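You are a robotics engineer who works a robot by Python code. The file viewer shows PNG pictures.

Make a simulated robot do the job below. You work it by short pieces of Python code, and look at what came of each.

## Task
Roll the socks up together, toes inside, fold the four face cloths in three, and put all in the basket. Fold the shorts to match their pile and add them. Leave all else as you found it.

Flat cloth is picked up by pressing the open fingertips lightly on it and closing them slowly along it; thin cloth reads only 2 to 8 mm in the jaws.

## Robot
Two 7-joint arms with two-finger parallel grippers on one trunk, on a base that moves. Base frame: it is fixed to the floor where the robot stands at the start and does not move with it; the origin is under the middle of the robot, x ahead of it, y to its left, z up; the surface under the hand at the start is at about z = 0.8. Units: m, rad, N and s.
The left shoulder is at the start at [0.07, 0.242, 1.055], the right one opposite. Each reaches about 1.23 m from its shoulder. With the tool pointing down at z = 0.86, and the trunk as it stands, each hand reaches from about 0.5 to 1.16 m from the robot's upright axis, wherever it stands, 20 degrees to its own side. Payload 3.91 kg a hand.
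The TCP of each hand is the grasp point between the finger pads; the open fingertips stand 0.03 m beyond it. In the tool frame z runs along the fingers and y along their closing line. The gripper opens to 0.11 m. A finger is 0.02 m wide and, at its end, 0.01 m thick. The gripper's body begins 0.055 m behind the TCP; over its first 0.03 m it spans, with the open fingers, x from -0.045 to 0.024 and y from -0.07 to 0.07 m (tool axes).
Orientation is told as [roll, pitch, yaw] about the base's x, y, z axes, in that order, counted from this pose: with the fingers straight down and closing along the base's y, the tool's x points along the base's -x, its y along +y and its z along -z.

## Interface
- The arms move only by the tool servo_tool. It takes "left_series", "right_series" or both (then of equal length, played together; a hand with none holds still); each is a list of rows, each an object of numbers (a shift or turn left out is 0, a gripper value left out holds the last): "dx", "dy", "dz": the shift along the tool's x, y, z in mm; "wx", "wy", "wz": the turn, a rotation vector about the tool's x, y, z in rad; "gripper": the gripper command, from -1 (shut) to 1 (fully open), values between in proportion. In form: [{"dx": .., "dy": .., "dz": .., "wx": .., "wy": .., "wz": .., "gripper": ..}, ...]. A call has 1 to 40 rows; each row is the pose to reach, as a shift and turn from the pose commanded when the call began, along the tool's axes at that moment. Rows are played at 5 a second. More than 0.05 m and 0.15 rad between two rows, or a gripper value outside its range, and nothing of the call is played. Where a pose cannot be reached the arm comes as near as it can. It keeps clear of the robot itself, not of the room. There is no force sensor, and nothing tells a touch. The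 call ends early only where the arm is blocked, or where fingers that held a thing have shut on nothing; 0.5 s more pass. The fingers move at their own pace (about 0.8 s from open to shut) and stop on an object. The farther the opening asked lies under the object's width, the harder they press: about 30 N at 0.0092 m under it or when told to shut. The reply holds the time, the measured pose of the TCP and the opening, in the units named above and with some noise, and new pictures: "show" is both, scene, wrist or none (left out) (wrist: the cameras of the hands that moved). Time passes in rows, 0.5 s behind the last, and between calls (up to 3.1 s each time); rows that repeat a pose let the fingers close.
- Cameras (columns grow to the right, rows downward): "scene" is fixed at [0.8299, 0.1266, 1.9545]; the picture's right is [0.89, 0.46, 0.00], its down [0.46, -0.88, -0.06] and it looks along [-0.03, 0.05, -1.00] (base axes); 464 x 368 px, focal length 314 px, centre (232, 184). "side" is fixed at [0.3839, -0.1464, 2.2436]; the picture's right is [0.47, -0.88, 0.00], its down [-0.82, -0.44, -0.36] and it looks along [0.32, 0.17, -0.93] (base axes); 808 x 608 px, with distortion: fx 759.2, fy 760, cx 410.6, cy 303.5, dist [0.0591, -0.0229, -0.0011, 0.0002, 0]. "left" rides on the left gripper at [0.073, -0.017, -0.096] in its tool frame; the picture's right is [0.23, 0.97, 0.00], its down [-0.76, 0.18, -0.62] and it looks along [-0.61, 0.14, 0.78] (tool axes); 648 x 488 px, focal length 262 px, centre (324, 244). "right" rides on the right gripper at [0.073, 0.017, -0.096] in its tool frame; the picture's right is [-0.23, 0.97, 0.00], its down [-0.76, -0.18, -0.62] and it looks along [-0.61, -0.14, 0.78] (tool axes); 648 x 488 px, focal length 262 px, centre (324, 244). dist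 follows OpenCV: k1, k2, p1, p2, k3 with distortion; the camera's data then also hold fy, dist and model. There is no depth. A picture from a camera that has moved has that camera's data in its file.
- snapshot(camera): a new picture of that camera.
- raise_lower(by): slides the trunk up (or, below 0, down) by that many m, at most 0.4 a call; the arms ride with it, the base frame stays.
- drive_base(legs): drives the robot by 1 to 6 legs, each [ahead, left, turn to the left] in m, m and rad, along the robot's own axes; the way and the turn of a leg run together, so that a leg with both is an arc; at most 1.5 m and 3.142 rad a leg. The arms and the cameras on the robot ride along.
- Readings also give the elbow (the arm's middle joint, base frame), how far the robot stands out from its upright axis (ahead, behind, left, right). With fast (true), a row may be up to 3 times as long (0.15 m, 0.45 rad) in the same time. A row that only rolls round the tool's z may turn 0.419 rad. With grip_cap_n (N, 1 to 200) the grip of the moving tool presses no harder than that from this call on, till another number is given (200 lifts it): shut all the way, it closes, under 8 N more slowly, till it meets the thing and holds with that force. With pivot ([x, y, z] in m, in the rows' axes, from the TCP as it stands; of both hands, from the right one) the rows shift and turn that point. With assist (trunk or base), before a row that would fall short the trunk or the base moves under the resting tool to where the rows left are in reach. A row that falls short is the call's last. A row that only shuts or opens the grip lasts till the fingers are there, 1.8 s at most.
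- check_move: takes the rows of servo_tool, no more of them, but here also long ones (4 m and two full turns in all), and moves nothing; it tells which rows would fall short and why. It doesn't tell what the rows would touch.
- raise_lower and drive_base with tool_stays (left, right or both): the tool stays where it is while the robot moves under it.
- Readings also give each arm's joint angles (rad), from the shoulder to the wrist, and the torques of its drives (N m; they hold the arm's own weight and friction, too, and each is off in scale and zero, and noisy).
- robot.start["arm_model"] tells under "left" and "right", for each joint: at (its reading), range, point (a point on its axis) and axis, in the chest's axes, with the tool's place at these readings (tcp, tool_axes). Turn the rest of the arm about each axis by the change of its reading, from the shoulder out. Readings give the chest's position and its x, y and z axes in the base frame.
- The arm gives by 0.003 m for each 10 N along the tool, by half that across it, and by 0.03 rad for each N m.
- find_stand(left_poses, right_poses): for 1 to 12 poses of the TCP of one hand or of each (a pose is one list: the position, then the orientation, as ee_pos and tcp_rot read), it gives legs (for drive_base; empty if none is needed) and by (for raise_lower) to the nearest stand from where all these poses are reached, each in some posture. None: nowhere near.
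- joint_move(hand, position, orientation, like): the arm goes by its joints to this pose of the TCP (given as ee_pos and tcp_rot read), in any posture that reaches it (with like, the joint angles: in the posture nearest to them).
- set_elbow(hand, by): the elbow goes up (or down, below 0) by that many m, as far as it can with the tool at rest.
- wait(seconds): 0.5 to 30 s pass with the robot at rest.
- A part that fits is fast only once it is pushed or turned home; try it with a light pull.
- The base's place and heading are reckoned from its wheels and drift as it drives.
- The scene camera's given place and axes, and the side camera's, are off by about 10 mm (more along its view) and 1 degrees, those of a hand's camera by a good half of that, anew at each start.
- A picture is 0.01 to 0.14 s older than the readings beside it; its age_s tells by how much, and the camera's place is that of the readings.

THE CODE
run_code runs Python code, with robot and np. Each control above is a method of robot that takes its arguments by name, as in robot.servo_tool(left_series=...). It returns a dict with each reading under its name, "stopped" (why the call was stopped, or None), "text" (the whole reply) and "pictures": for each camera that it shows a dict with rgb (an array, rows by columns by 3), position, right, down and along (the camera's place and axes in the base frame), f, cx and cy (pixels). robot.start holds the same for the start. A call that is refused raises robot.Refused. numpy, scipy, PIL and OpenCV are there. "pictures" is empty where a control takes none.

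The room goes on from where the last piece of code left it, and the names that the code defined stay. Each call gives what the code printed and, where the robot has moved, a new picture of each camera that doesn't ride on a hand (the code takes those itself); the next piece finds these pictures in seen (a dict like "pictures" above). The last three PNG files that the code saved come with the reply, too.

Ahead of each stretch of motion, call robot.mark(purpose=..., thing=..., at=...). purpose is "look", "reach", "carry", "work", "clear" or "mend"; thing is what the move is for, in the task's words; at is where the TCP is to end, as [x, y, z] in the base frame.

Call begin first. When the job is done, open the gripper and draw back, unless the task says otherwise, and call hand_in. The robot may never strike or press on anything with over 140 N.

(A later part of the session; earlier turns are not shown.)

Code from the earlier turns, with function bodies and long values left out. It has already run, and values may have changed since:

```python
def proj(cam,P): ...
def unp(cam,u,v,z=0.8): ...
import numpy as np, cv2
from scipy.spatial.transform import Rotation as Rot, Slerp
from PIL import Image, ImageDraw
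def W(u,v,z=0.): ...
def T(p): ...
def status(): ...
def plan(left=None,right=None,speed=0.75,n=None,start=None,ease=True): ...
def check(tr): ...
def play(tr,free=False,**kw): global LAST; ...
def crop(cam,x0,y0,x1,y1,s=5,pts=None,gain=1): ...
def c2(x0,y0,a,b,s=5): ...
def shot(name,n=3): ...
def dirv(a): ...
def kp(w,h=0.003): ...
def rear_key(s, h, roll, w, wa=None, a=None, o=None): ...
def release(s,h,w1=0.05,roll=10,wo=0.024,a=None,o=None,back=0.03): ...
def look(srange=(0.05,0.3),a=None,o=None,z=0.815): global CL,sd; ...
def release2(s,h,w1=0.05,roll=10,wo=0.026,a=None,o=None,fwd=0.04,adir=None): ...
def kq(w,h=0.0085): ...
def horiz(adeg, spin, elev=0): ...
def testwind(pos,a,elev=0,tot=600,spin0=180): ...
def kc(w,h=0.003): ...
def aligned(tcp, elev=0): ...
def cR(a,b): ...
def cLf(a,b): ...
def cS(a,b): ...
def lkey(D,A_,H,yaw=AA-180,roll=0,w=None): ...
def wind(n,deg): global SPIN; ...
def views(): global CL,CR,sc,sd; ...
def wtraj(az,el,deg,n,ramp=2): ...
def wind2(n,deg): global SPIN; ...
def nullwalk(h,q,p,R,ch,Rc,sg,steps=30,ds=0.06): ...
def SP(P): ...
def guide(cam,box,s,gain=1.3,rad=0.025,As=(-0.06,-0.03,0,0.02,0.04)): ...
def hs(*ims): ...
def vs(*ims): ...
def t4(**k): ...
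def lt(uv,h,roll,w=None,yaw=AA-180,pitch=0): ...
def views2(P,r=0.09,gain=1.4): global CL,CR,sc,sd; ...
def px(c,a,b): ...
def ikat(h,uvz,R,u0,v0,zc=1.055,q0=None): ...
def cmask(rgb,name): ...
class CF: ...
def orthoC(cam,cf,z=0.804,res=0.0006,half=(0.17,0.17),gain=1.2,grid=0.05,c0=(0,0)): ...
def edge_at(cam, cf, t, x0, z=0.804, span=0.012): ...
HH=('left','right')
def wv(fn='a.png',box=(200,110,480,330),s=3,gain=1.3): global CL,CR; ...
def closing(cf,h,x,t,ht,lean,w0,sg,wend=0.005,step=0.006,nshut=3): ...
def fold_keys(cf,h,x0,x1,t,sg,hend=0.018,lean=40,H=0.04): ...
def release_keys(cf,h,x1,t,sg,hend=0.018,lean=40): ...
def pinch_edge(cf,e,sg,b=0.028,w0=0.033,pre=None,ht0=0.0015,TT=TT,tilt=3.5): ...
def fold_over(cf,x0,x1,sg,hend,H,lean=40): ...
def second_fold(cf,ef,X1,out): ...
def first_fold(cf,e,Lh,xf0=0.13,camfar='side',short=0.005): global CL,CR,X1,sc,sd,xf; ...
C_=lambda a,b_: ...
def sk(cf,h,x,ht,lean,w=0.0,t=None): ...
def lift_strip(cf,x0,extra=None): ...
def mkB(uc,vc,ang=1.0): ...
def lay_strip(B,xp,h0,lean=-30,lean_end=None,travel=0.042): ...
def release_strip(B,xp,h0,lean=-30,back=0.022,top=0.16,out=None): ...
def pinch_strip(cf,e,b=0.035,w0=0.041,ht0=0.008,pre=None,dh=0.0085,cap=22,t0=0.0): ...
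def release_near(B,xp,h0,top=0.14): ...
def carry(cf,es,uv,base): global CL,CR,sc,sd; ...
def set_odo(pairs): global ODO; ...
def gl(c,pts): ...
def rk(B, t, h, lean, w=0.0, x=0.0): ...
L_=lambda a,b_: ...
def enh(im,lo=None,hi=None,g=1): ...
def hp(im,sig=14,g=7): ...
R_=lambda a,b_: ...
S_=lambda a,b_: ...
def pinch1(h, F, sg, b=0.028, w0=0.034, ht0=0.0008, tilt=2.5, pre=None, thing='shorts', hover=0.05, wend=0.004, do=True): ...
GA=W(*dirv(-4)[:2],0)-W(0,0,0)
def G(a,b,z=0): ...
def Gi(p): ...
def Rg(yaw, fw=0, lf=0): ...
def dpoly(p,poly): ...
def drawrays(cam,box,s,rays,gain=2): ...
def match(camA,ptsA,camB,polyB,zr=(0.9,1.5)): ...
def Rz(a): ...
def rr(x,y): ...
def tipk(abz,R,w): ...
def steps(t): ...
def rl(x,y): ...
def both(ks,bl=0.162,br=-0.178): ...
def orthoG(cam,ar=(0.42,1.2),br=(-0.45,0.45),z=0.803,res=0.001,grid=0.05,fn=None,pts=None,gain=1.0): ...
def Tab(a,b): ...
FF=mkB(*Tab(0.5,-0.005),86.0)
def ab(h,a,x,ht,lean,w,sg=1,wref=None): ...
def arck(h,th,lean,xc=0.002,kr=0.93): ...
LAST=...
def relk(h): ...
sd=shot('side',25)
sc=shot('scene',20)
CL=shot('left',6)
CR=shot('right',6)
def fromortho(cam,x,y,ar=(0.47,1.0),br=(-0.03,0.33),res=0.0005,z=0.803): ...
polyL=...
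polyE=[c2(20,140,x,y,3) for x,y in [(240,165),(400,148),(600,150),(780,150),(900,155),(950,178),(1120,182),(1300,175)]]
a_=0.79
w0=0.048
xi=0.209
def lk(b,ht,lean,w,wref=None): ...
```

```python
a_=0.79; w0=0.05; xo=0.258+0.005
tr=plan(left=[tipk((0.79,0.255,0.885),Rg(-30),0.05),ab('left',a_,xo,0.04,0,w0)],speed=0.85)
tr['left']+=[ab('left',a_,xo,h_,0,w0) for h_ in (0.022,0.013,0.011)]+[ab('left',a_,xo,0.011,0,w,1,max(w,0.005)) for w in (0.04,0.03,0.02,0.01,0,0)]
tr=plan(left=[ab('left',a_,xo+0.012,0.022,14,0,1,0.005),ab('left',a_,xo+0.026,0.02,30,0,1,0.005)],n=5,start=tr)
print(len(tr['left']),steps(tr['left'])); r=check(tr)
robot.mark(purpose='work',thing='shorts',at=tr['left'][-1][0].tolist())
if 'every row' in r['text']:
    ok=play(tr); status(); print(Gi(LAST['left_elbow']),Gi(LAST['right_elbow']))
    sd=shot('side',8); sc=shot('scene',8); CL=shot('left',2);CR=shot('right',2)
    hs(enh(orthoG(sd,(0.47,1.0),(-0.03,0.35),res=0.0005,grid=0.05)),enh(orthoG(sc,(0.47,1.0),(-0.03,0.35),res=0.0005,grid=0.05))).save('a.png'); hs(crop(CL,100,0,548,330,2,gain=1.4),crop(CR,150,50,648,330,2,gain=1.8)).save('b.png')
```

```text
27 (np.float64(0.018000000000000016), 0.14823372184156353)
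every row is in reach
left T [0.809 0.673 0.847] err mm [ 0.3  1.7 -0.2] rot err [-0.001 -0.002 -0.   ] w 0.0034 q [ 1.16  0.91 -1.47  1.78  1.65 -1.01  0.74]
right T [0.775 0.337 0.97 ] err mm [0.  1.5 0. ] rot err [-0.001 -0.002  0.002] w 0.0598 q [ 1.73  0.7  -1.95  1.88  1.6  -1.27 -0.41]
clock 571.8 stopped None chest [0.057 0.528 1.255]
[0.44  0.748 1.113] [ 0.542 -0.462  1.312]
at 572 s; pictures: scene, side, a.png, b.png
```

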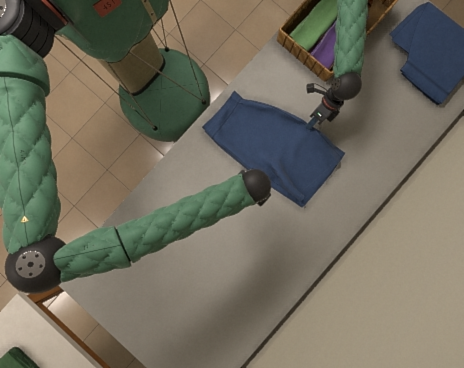

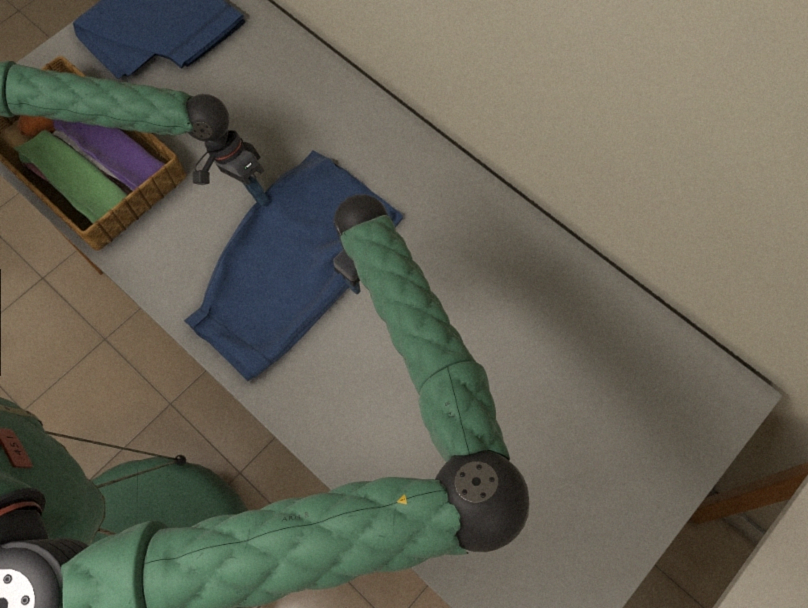

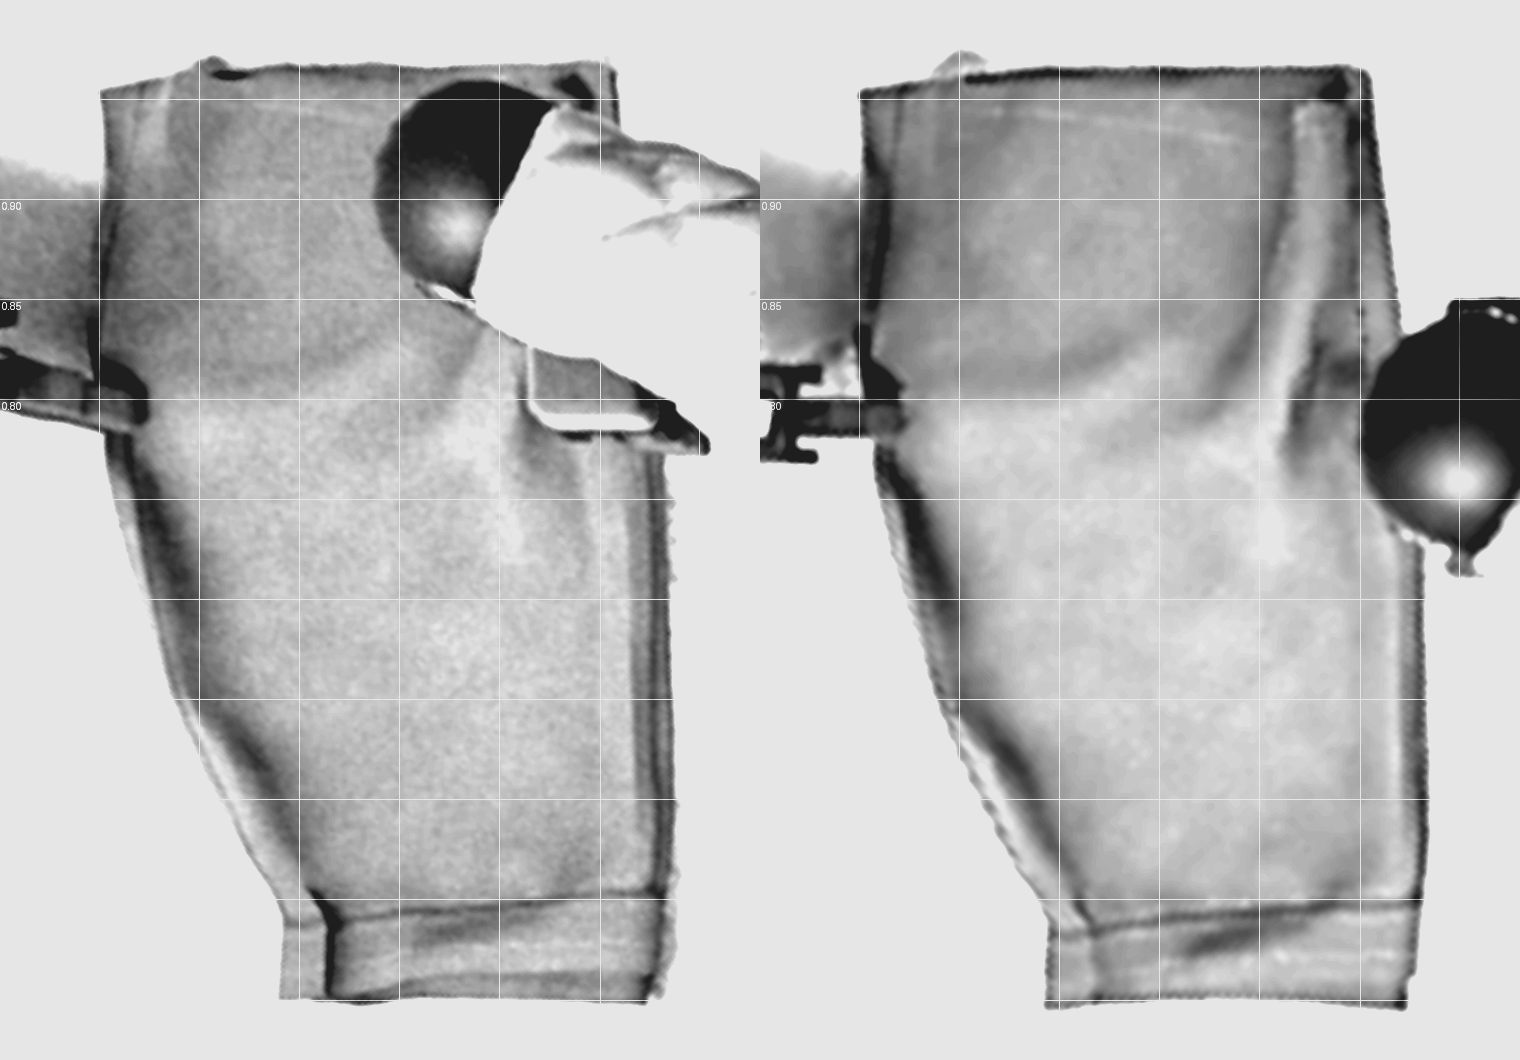

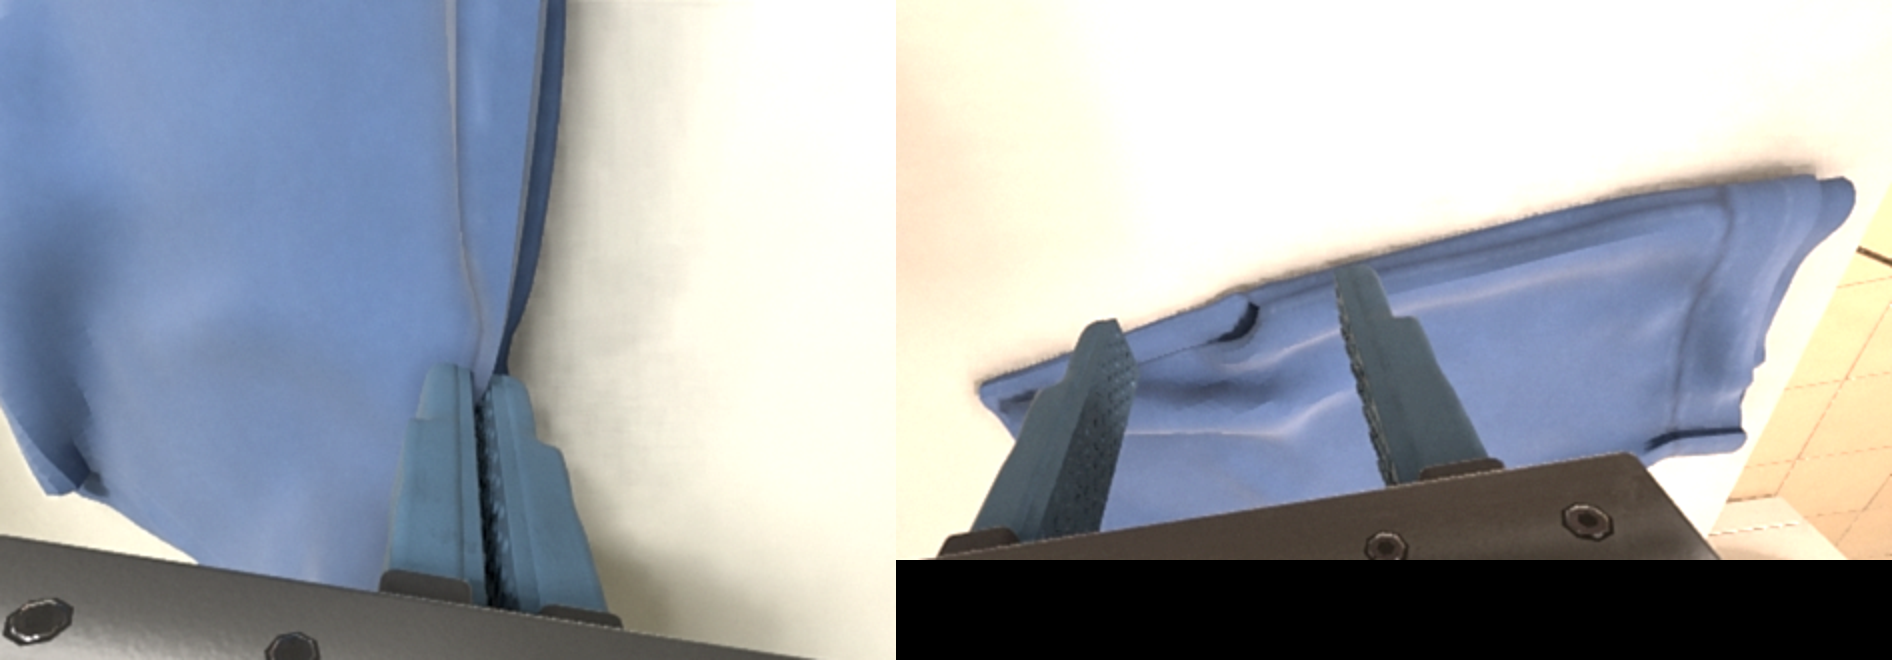

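```python
x1=xo+0.026
tr={'left':[ab('left',a_,x1+0.008,0.019,32,0.012),ab('left',a_,x1+0.02,0.018,32,0.024),ab('left',a_,x1+0.034,0.018,30,0.033),ab('left',a_,x1+0.05,0.024,25,0.033)]}
tr=plan(left=[ab('left',a_,x1+0.06,0.06,15,0.04),tipk((0.78,0.30,0.91),Rg(-45),0.06),tipk((0.78,0.28,0.91),Rg(-90),0.075)],speed=0.82,start=tr)
print(len(tr['left']),steps(tr['left']))
robot.mark(purpose='reach',thing='shorts',at=G(0.78,0.26,0.835).tolist())
ok=play(tr); status(); print(Gi(LAST['left_elbow']),Gi(LAST['right_elbow']))
sd=shot('side',15); sc=shot('scene',15); CL=shot('left',4);CR=shot('right',4)
hs(orthoG(sd,(0.47,1.0),(-0.03,0.35),z=0.81,res=0.0006,grid=0.05,gain=2),orthoG(sc,(0.47,1.0),(-0.03,0.35),z=0.81,res=0.0006,grid=0.05,gain=1.7)).save('a.png')
hs(orthoG(sd,(0.75,1.2),(0.58,1.0),z=0.82,res=0.0006,grid=0.05,gain=2),orthoG(sc,(0.75,1.2),(0.58,1.0),z=0.82,res=0.0006,grid=0.05,gain=1.7)).save('b.png')
vs(crop(CL,0,100,648,330,2,gain=1.4),crop(CR,0,80,648,330,2,gain=1.8)).save('c.png')
```

```text
19 (np.float64(0.019491003710406078), 0.1460871747605225)
left T [0.798 0.656 0.939] err mm [ 0.   1.  -0.8] rot err [ 0.001 -0.003  0.001] w 0.074 q [ 1.44  0.79 -1.63  1.88  1.42 -1.45 -0.47]
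right T [0.775 0.337 0.97 ] err mm [ 0.2  0.9 -0.2] rot err [-0.001 -0.002  0.002] w 0.0598 q [ 1.73  0.7  -1.95  1.88  1.6  -1.27 -0.41]
clock 576.3 stopped None chest [0.058 0.527 1.256]
[0.509 0.704 1.202] [ 0.542 -0.462  1.313]
at 576 s; pictures: scene, side, a.png, b.png, c.png
```

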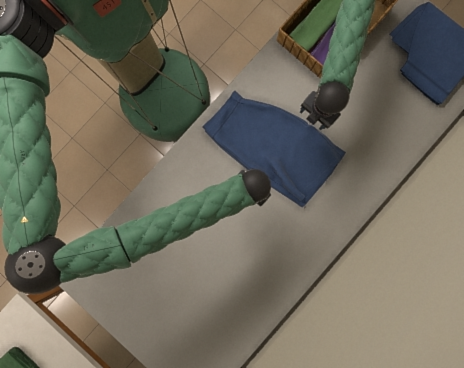

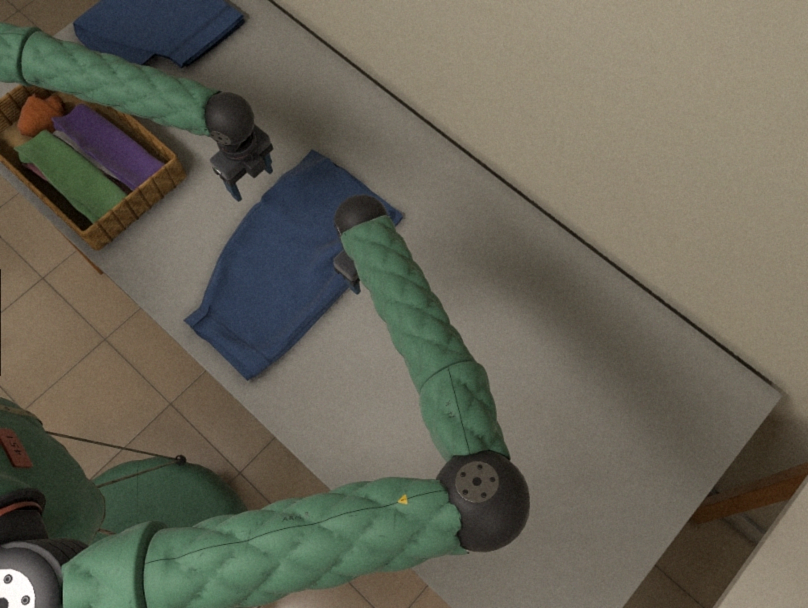

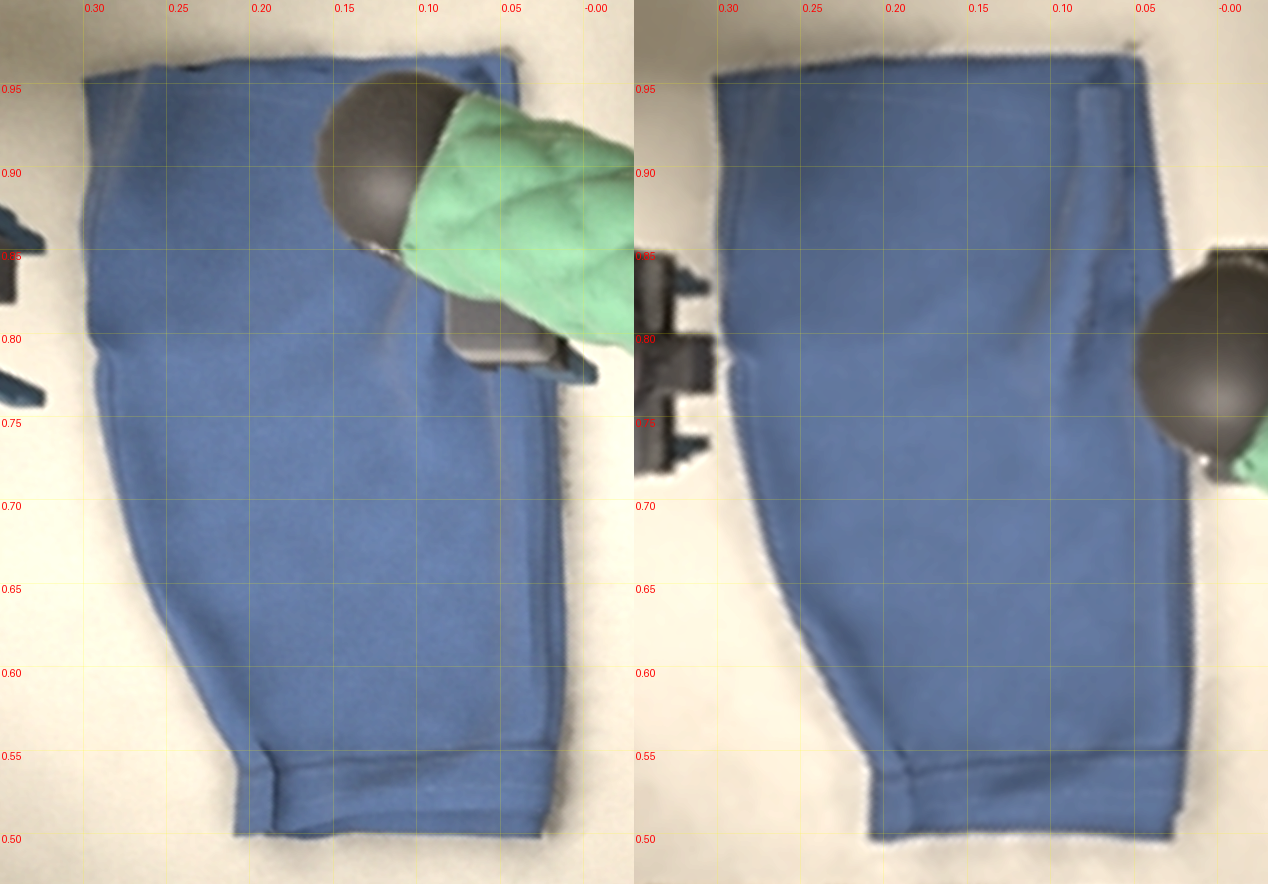

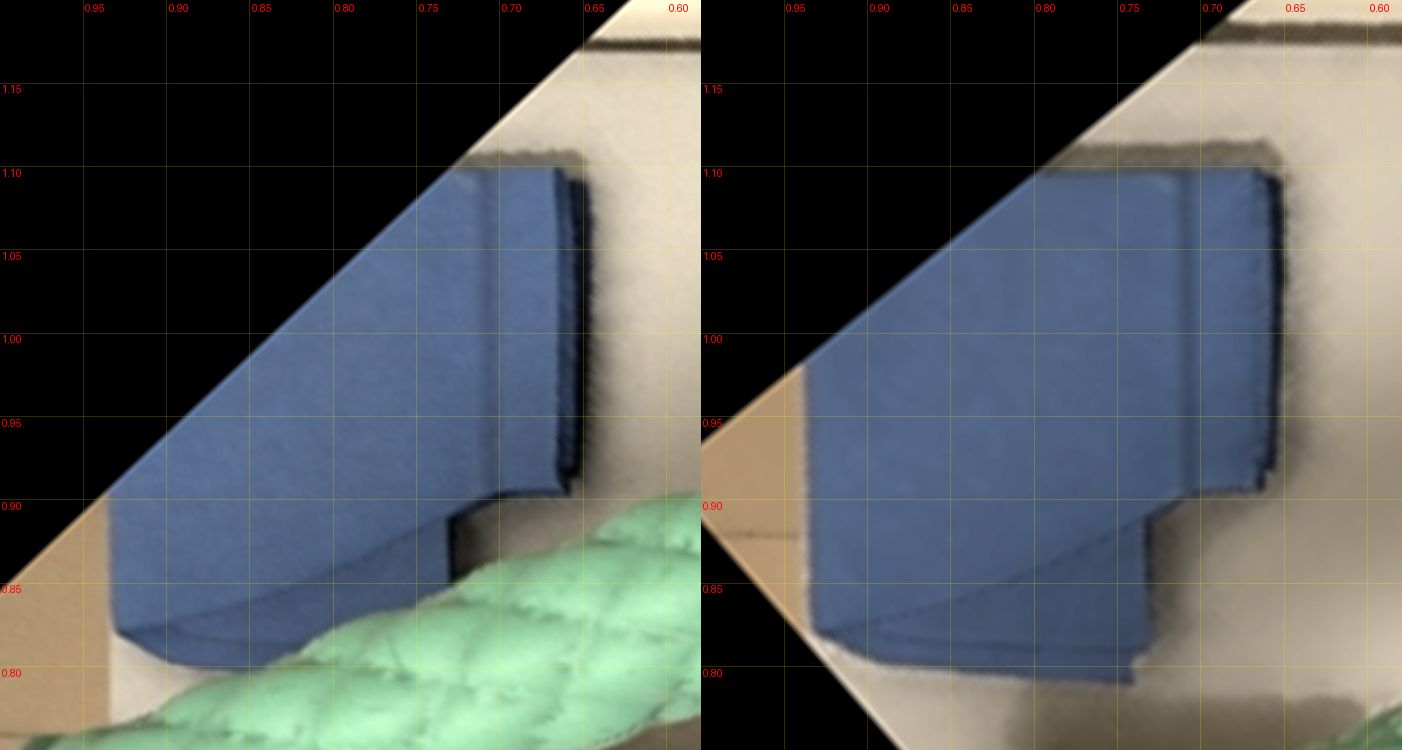

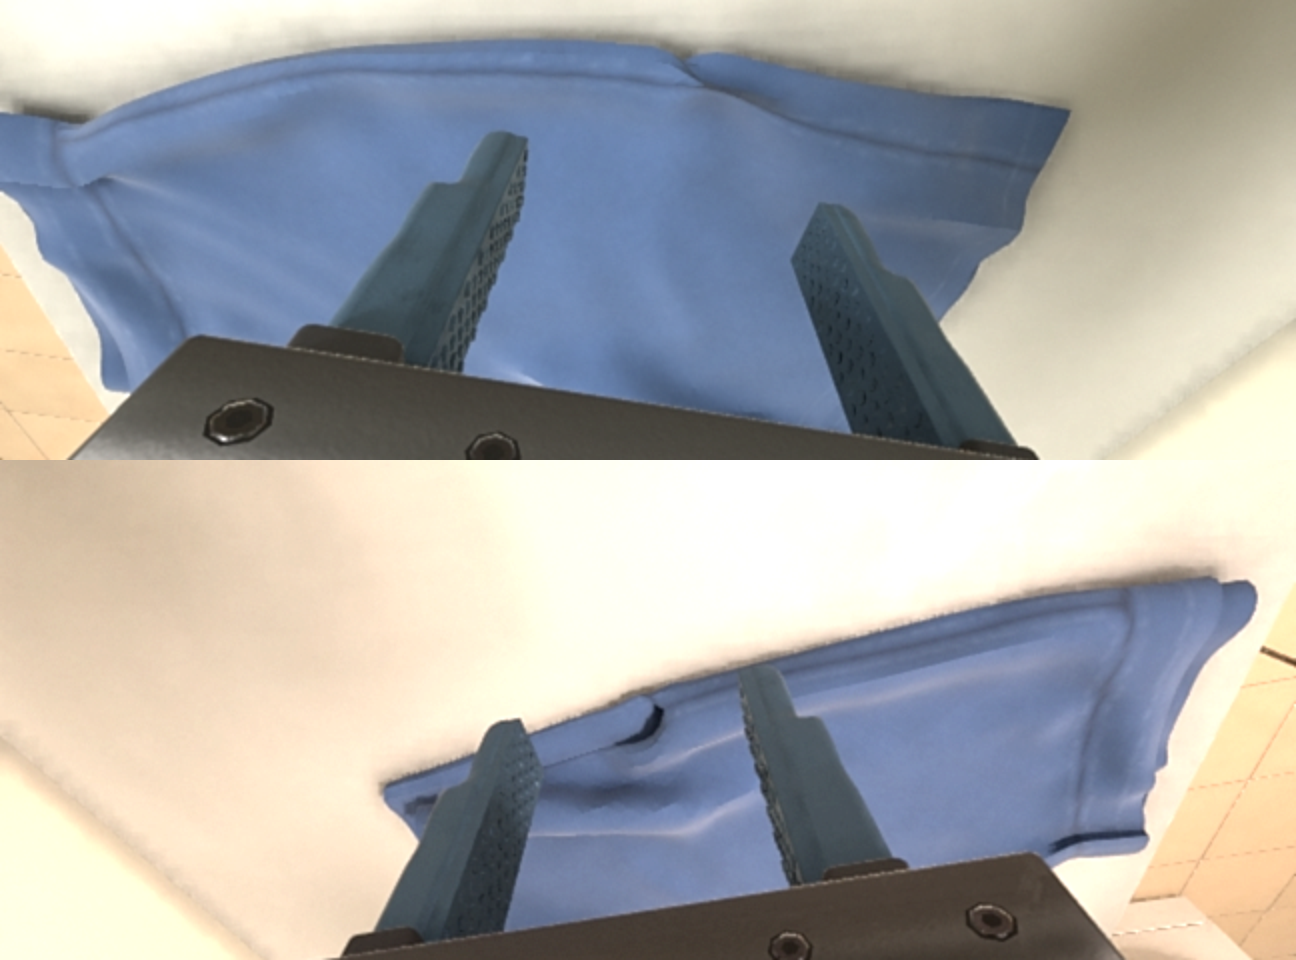

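```python
AM=0.767; BM={'left':0.251,'right':0.066}; YM={'left':-90,'right':90}
def mk(h,ht,w): return (G(AM,BM[h],0.8305+ht),Rg(YM[h]),w)
tr=plan(left=[mk('left',0.06,0.072),mk('left',0.03,0.072)],right=[(G(AM,0.05,0.92),Rg(90),0.072),mk('right',0.03,0.072)],speed=0.7)
for h in HH: tr[h]+=[mk(h,ht,0.072) for ht in (0.016,0.008,0.004,0.004)]
robot.mark(purpose='reach',thing='shorts',at=tr['right'][-1][0].tolist())
play(tr); status(); print(Gi(LAST['left_elbow']),Gi(LAST['right_elbow']))
CL=shot('left',2);CR=shot('right',2)
hs(Image.fromarray(np.clip(CL['rgb']*1.4,0,255).astype(np.uint8)),Image.fromarray(np.clip(CR['rgb']*1.8,0,255).astype(np.uint8))).save('a.png')
```

```text
left T [0.783 0.628 0.836] err mm [-0.   1.5  1.3] rot err [ 0.001 -0.004  0.003] w 0.0709 q [ 1.34  0.73 -1.69  1.84  1.31 -1.35 -0.42]
right T [0.77  0.444 0.835] err mm [0.2 1.5 0.7] rot err [0.    0.    0.004] w 0.0721 q [ 1.57  0.48 -2.    1.77  1.47 -1.15 -0.26]
clock 578.3 stopped None chest [0.058 0.528 1.254]
[0.521 0.677 1.151] [ 0.603 -0.363  1.24 ]
at 578 s; pictures: scene, side, a.png
```

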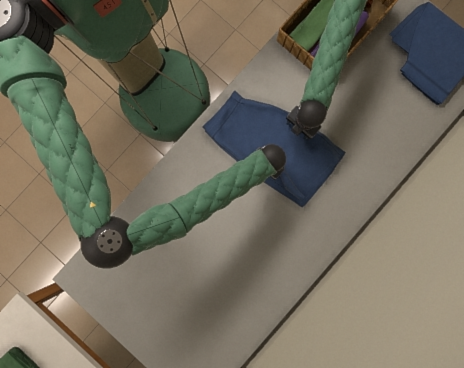

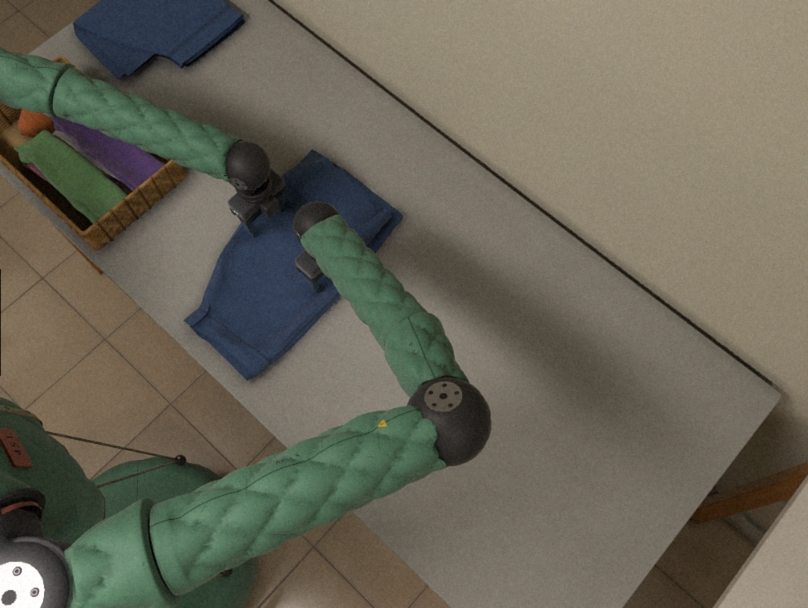

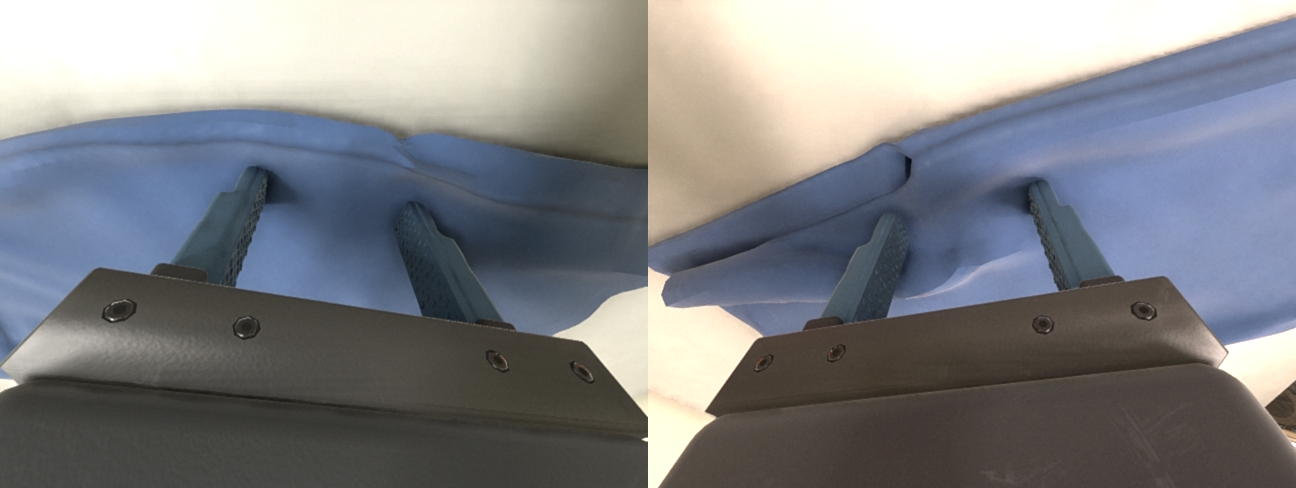

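```python
ws=[0.072]+list(np.arange(0.067,0.014,-0.005))+[0.0,0.0,0.0]
tr={h:[mk(h,0.002,w) for w in ws] for h in HH}
play(tr); status()
CL=shot('left',2);CR=shot('right',2); sd=shot('side',4)
hs(crop(CL,130,60,560,330,2,gain=1.4),crop(CR,88,60,518,330,2,gain=1.8)).save('a.png'); crop(sd,170,130,420,390,4,gain=2).save('b.png')
```

```text
left T [0.784 0.628 0.837] err mm [1.1 0.7 4.3] rot err [-0.    -0.007  0.001] w 0.0086 q [ 1.34  0.73 -1.7   1.83  1.31 -1.34 -0.42]
right T [0.77  0.444 0.835] err mm [0.4 1.5 2.2] rot err [-0.001 -0.002 -0.   ] w 0.0072 q [ 1.57  0.48 -2.    1.77  1.47 -1.15 -0.26]
clock 584.1 stopped None chest [0.057 0.528 1.256]
at 584 s; pictures: scene, side, a.png, b.png
```

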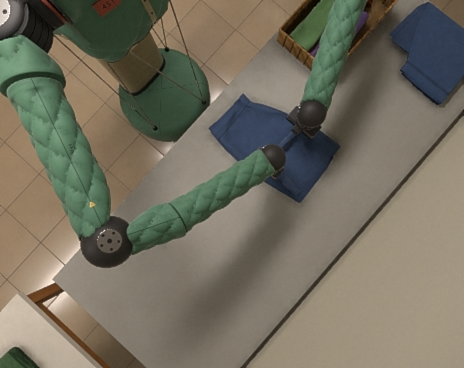

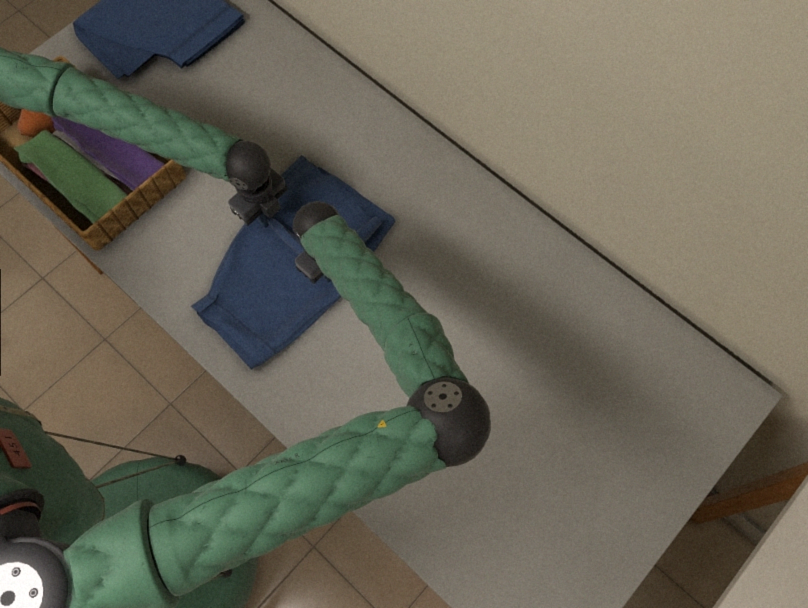

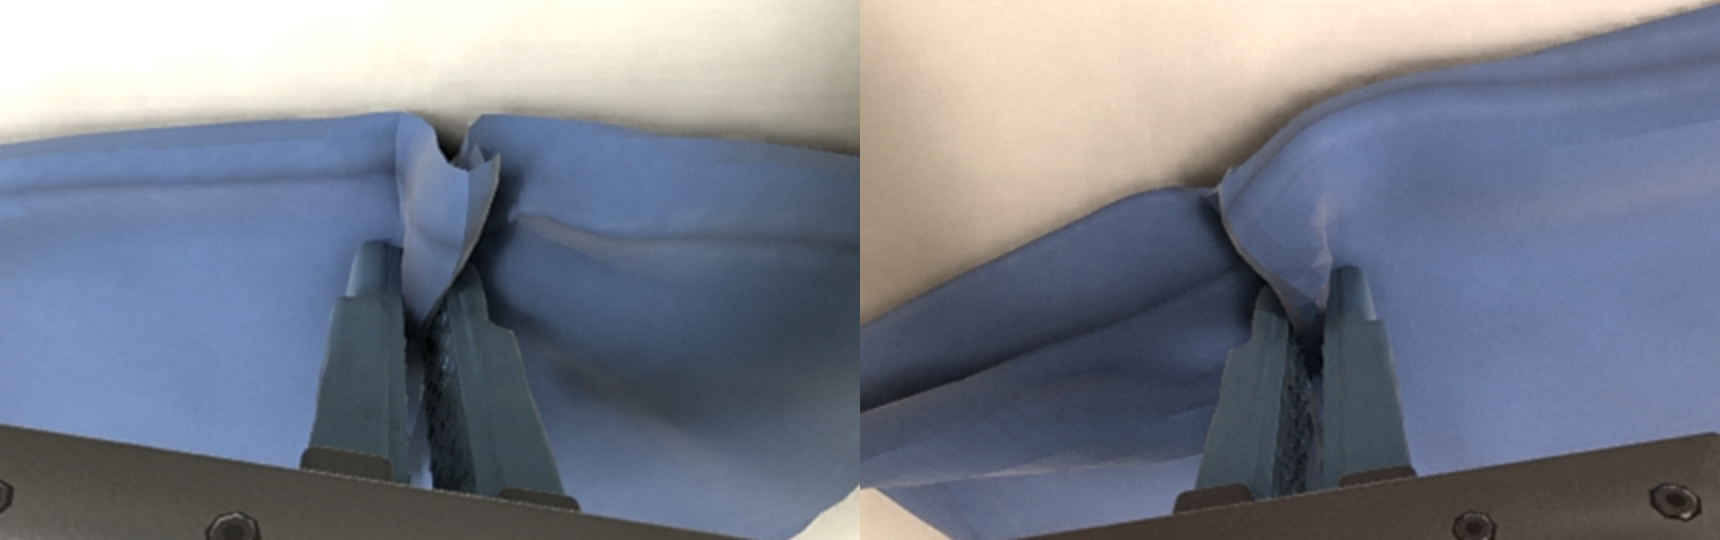

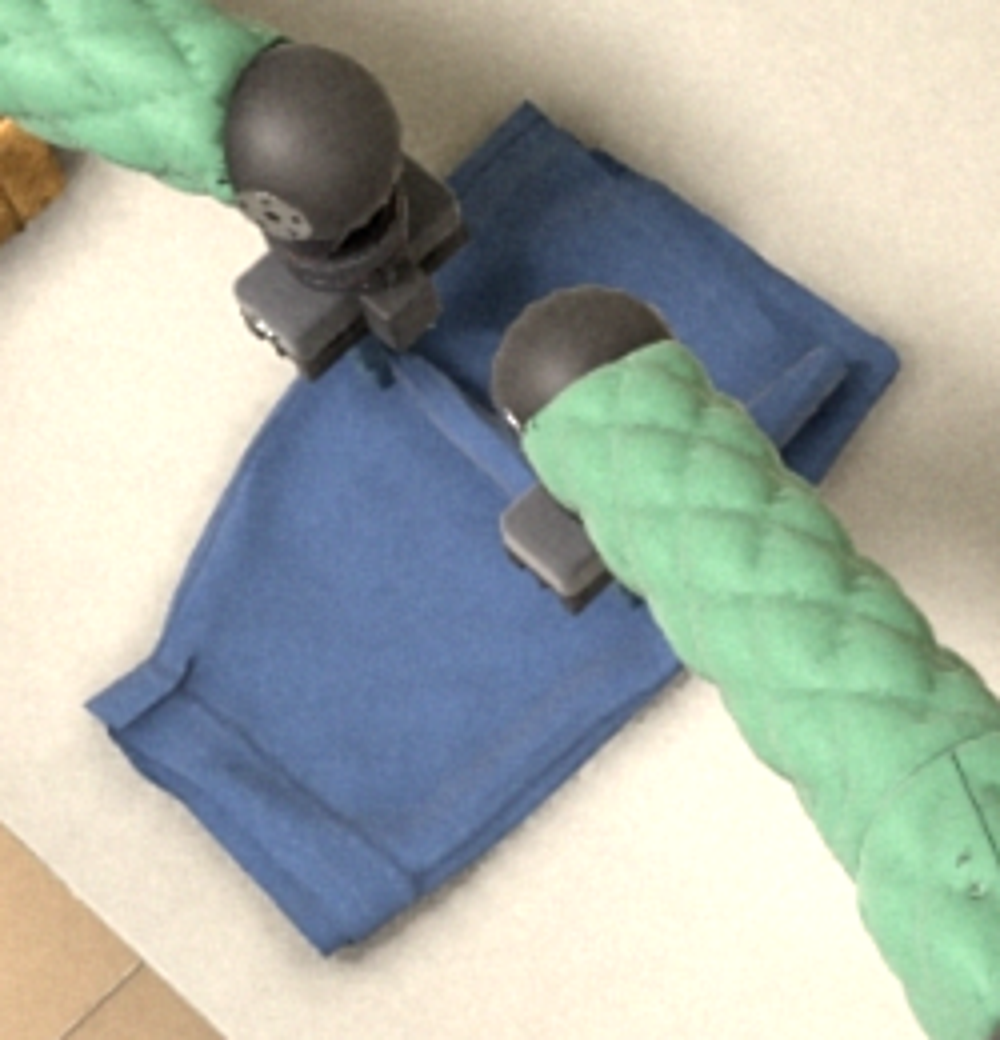

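```python
robot.mark(purpose='carry',thing='shorts',at=G(1.05,0.92,0.87).tolist())
tr=plan(**{h:[mk(h,0.10,0.0)] for h in HH},speed=0.45)
play(tr); status()
CL=shot('left',2);CR=shot('right',2); sd=shot('side',4)
hs(crop(CL,130,30,560,330,2,gain=1.4),crop(CR,88,30,518,330,2,gain=1.8)).save('a.png'); crop(sd,170,130,420,390,4,gain=2).save('b.png')
```

```text
left T [0.783 0.629 0.93 ] err mm [ 0.4  1.7 -0.1] rot err [-0.002  0.001  0.   ] w 0.008 q [ 1.44  0.76 -1.64  1.9   1.41 -1.44 -0.42]
right T [0.77  0.444 0.93 ] err mm [ 0.5  1.6 -0.7] rot err [-0.001 -0.002 -0.   ] w 0.007 q [ 1.67  0.52 -1.94  1.84  1.56 -1.24 -0.26]
clock 585.8 stopped None chest [0.059 0.528 1.255]
at 586 s; pictures: scene, side, a.png, b.png
```

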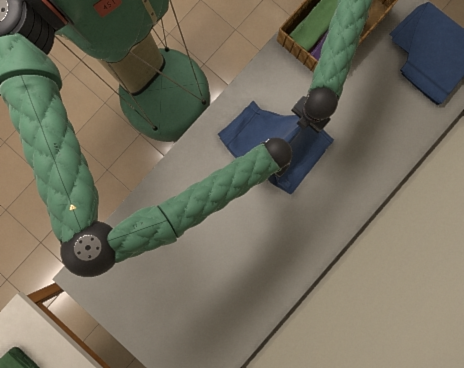

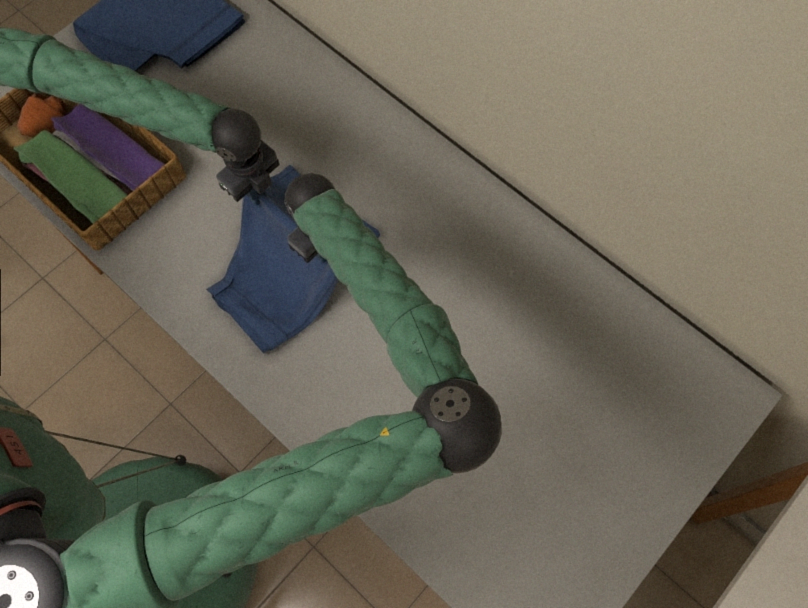

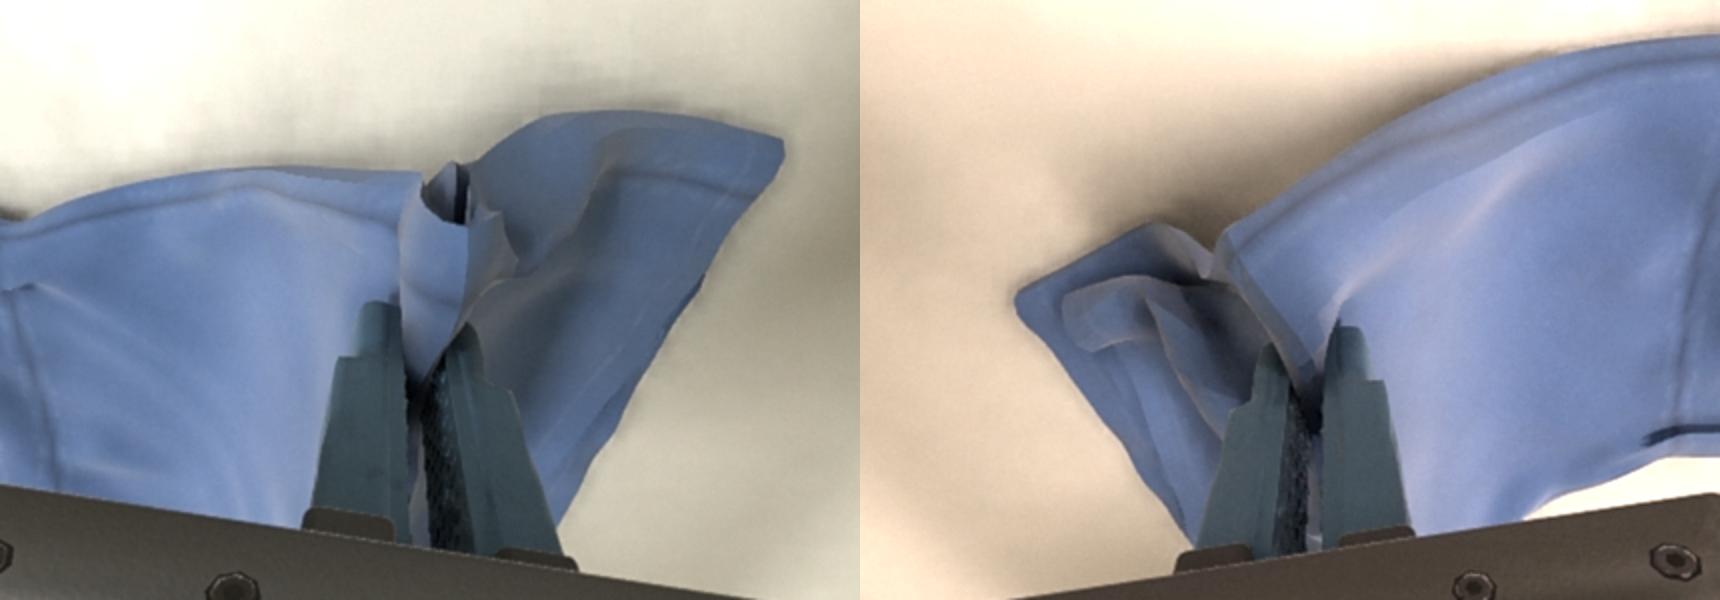

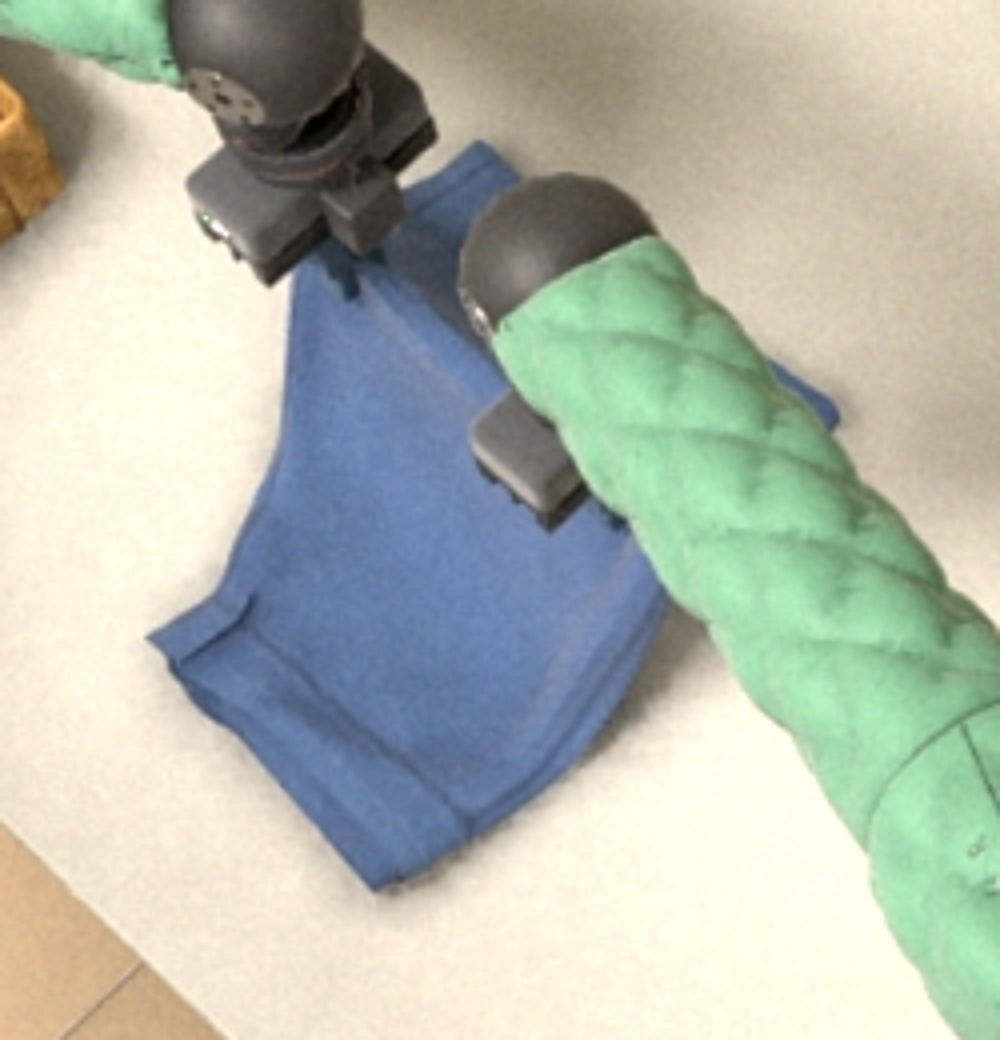

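```python
def pair(a,b,z,ang,sp=0.185,lean=0,fwR=0):
    d=np.array([-np.sin(np.radians(ang)),np.cos(np.radians(ang))])*sp/2
    Rl=Rg(-90+ang,0,-lean); Rr=Rot.from_rotvec(np.radians(-lean)*GA).as_matrix()@Rg(90+ang,fwR)
    return tipk((a+d[0],b+d[1],z),Rl,0.0),tipk((a-d[0],b-d[1],z),Rr,0.0)
ks=[pair(0.775,0.158,1.06,0),pair(0.79,0.165,1.13,12)]+[pair(0.79+0.06*f,0.17+0.05*f,1.14,12+78*f,fwR=8*f) for f in (0.25,0.5,0.75,1.0)]
tr=plan(left=[k[0] for k in ks],right=[k[1] for k in ks],speed=0.55); print(len(tr['left']),steps(tr['left'])); r=check(tr)
for h in HH:
    q=np.array(LAST[h+'_joint angles'])
    for k in tr[h][::7]+[tr[h][-1]]:
        q,e,el=ikat(h,T(k[0]),k[1],*Tab(0.04,0.10),1.255,q0=q); print(h,Gi(k[0]).round(2),np.round(q,2),np.round(e,4),Gi(W(*el)).round(2))
if 'every row' in r['text']:
    play(tr); status(); print(Gi(LAST['left_elbow']),Gi(LAST['right_elbow']))
    CL=shot('left',1);CR=shot('right',1)
    hs(crop(CL,0,0,648,400,1,gain=1.4),crop(CR,0,0,648,400,1,gain=1.8)).save('a.png')
```

```text
26 (np.float64(0.029912608566589463), 0.09679254276788202)
every row is in reach
Traceback (most recent call last):
  File "code213", line 11, in <module>
    q,e,el=ikat(h,T(k[0]),k[1],*Tab(0.04,0.10),1.255,q0=q); print(h,Gi(k[0]).round(2),np.round(q,2),np.round(e,4),Gi(W(*el)).round(2))
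           ~~~~^^^^^^^^^^^^^^^^^^^^^^^^^^^^^^^^^^^^^^^^^^^
  File "code89", line 4, in ikat
    q,e=ik(h,W(*uvz),R,q0,ch,Rc0); pts=fk(h,q,True)[2]
        ~~^^^^^^^^^^^^^^^^^^^^^^^
  File "code5", line 31, in ik
    pl=Rc.T@(p-chest);Rl=Rc.T@R; rg=np.array(AM[h]['range'])
                                             ~~^^^
TypeError: 'float' object is not subscriptable
at 586 s; pictures: scene, side
```

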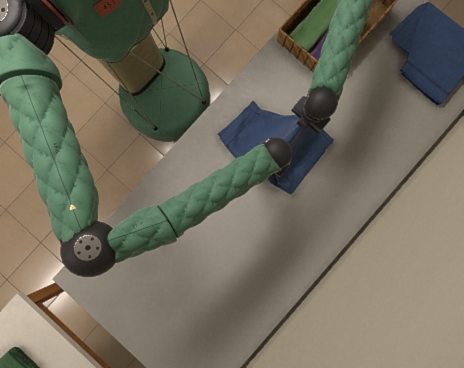

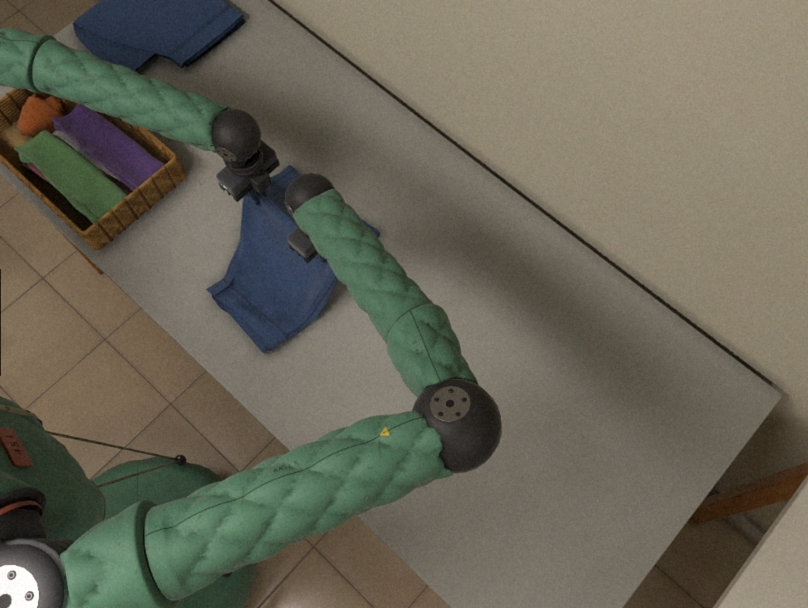

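```python
AM=robot.start['arm_model']; AMf=0.767
for h in HH:
    q=np.array(LAST[h+'_joint angles'])
    for k in tr[h][::7]+[tr[h][-1]]:
        q,e,el=ikat(h,T(k[0]),k[1],*Tab(0.04,0.10),1.255,q0=q); print(h,Gi(k[0]).round(2),np.round(q,2),np.round(e,4),Gi(W(*el)).round(2))
robot.mark(purpose='carry',thing='shorts',at=G(1.05,0.92,0.87).tolist())
play(tr); status(); print(Gi(LAST['left_elbow']),Gi(LAST['right_elbow']))
CL=shot('left',1);CR=shot('right',1)
hs(crop(CL,0,0,648,400,1,gain=1.4),crop(CR,0,0,648,400,1,gain=1.8)).save('a.png')
```

```text
left [0.77 0.25 0.95] [ 1.44  0.66 -1.64  1.84  1.44 -1.46 -0.45] 0.0 [0.52 0.68 1.2 ]
left [0.77 0.25 1.12] [ 1.61  0.67 -1.54  1.85  1.62 -1.62 -0.38] 0.0 [0.52 0.68 1.28]
left [0.75 0.26 1.17] [ 1.68  0.69 -1.52  1.89  1.7  -1.66  0.3 ] 0.0 [0.51 0.69 1.31]
left [0.75 0.23 1.17] [ 1.7   0.65 -1.55  1.88  1.71 -1.64  0.93] 0.0 [0.52 0.68 1.32]
left [0.76 0.22 1.17] [ 1.71  0.63 -1.56  1.86  1.72 -1.63  1.17] 0.0 [0.53 0.66 1.33]
right [0.77 0.07 0.95] [ 1.68  0.6  -1.95  1.86  1.57 -1.25 -0.26] 0.0 [ 0.61 -0.38  1.3 ]
right [0.79 0.07 1.12] [ 1.84  0.62 -1.83  1.84  1.76 -1.42 -0.4 ] 0.0 [ 0.6  -0.39  1.37]
right [0.87 0.12 1.17] [ 1.84  0.47 -1.76  1.58  1.76 -1.49 -1.15] 0.0 [ 0.62 -0.32  1.38]
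right [0.92 0.19 1.17] [ 1.8   0.33 -1.74  1.39  1.71 -1.47 -1.79] 0.0 [ 0.65 -0.24  1.37]
right [0.94 0.22 1.17] [ 1.79  0.27 -1.74  1.32  1.69 -1.46 -2.03] 0.0 [ 0.65 -0.21  1.37]
left T [0.771 0.598 1.17 ] err mm [ 0.3  1.5 -0.1] rot err [-0.003 -0.001  0.002] w 0.0076 q [ 1.73  0.72 -1.55  1.93  1.72 -1.64  1.21]
right T [0.952 0.586 1.169] err mm [ 0.3  1.6 -1. ] rot err [ 0.001 -0.004 -0.002] w 0.0068 q [ 1.8   0.19 -1.71  1.3   1.68 -1.47 -2.04]
clock 592.3 stopped None chest [0.06  0.529 1.255]
[0.533 0.673 1.325] [ 0.633 -0.208  1.373]
at 593 s; pictures: scene, side, a.png
```

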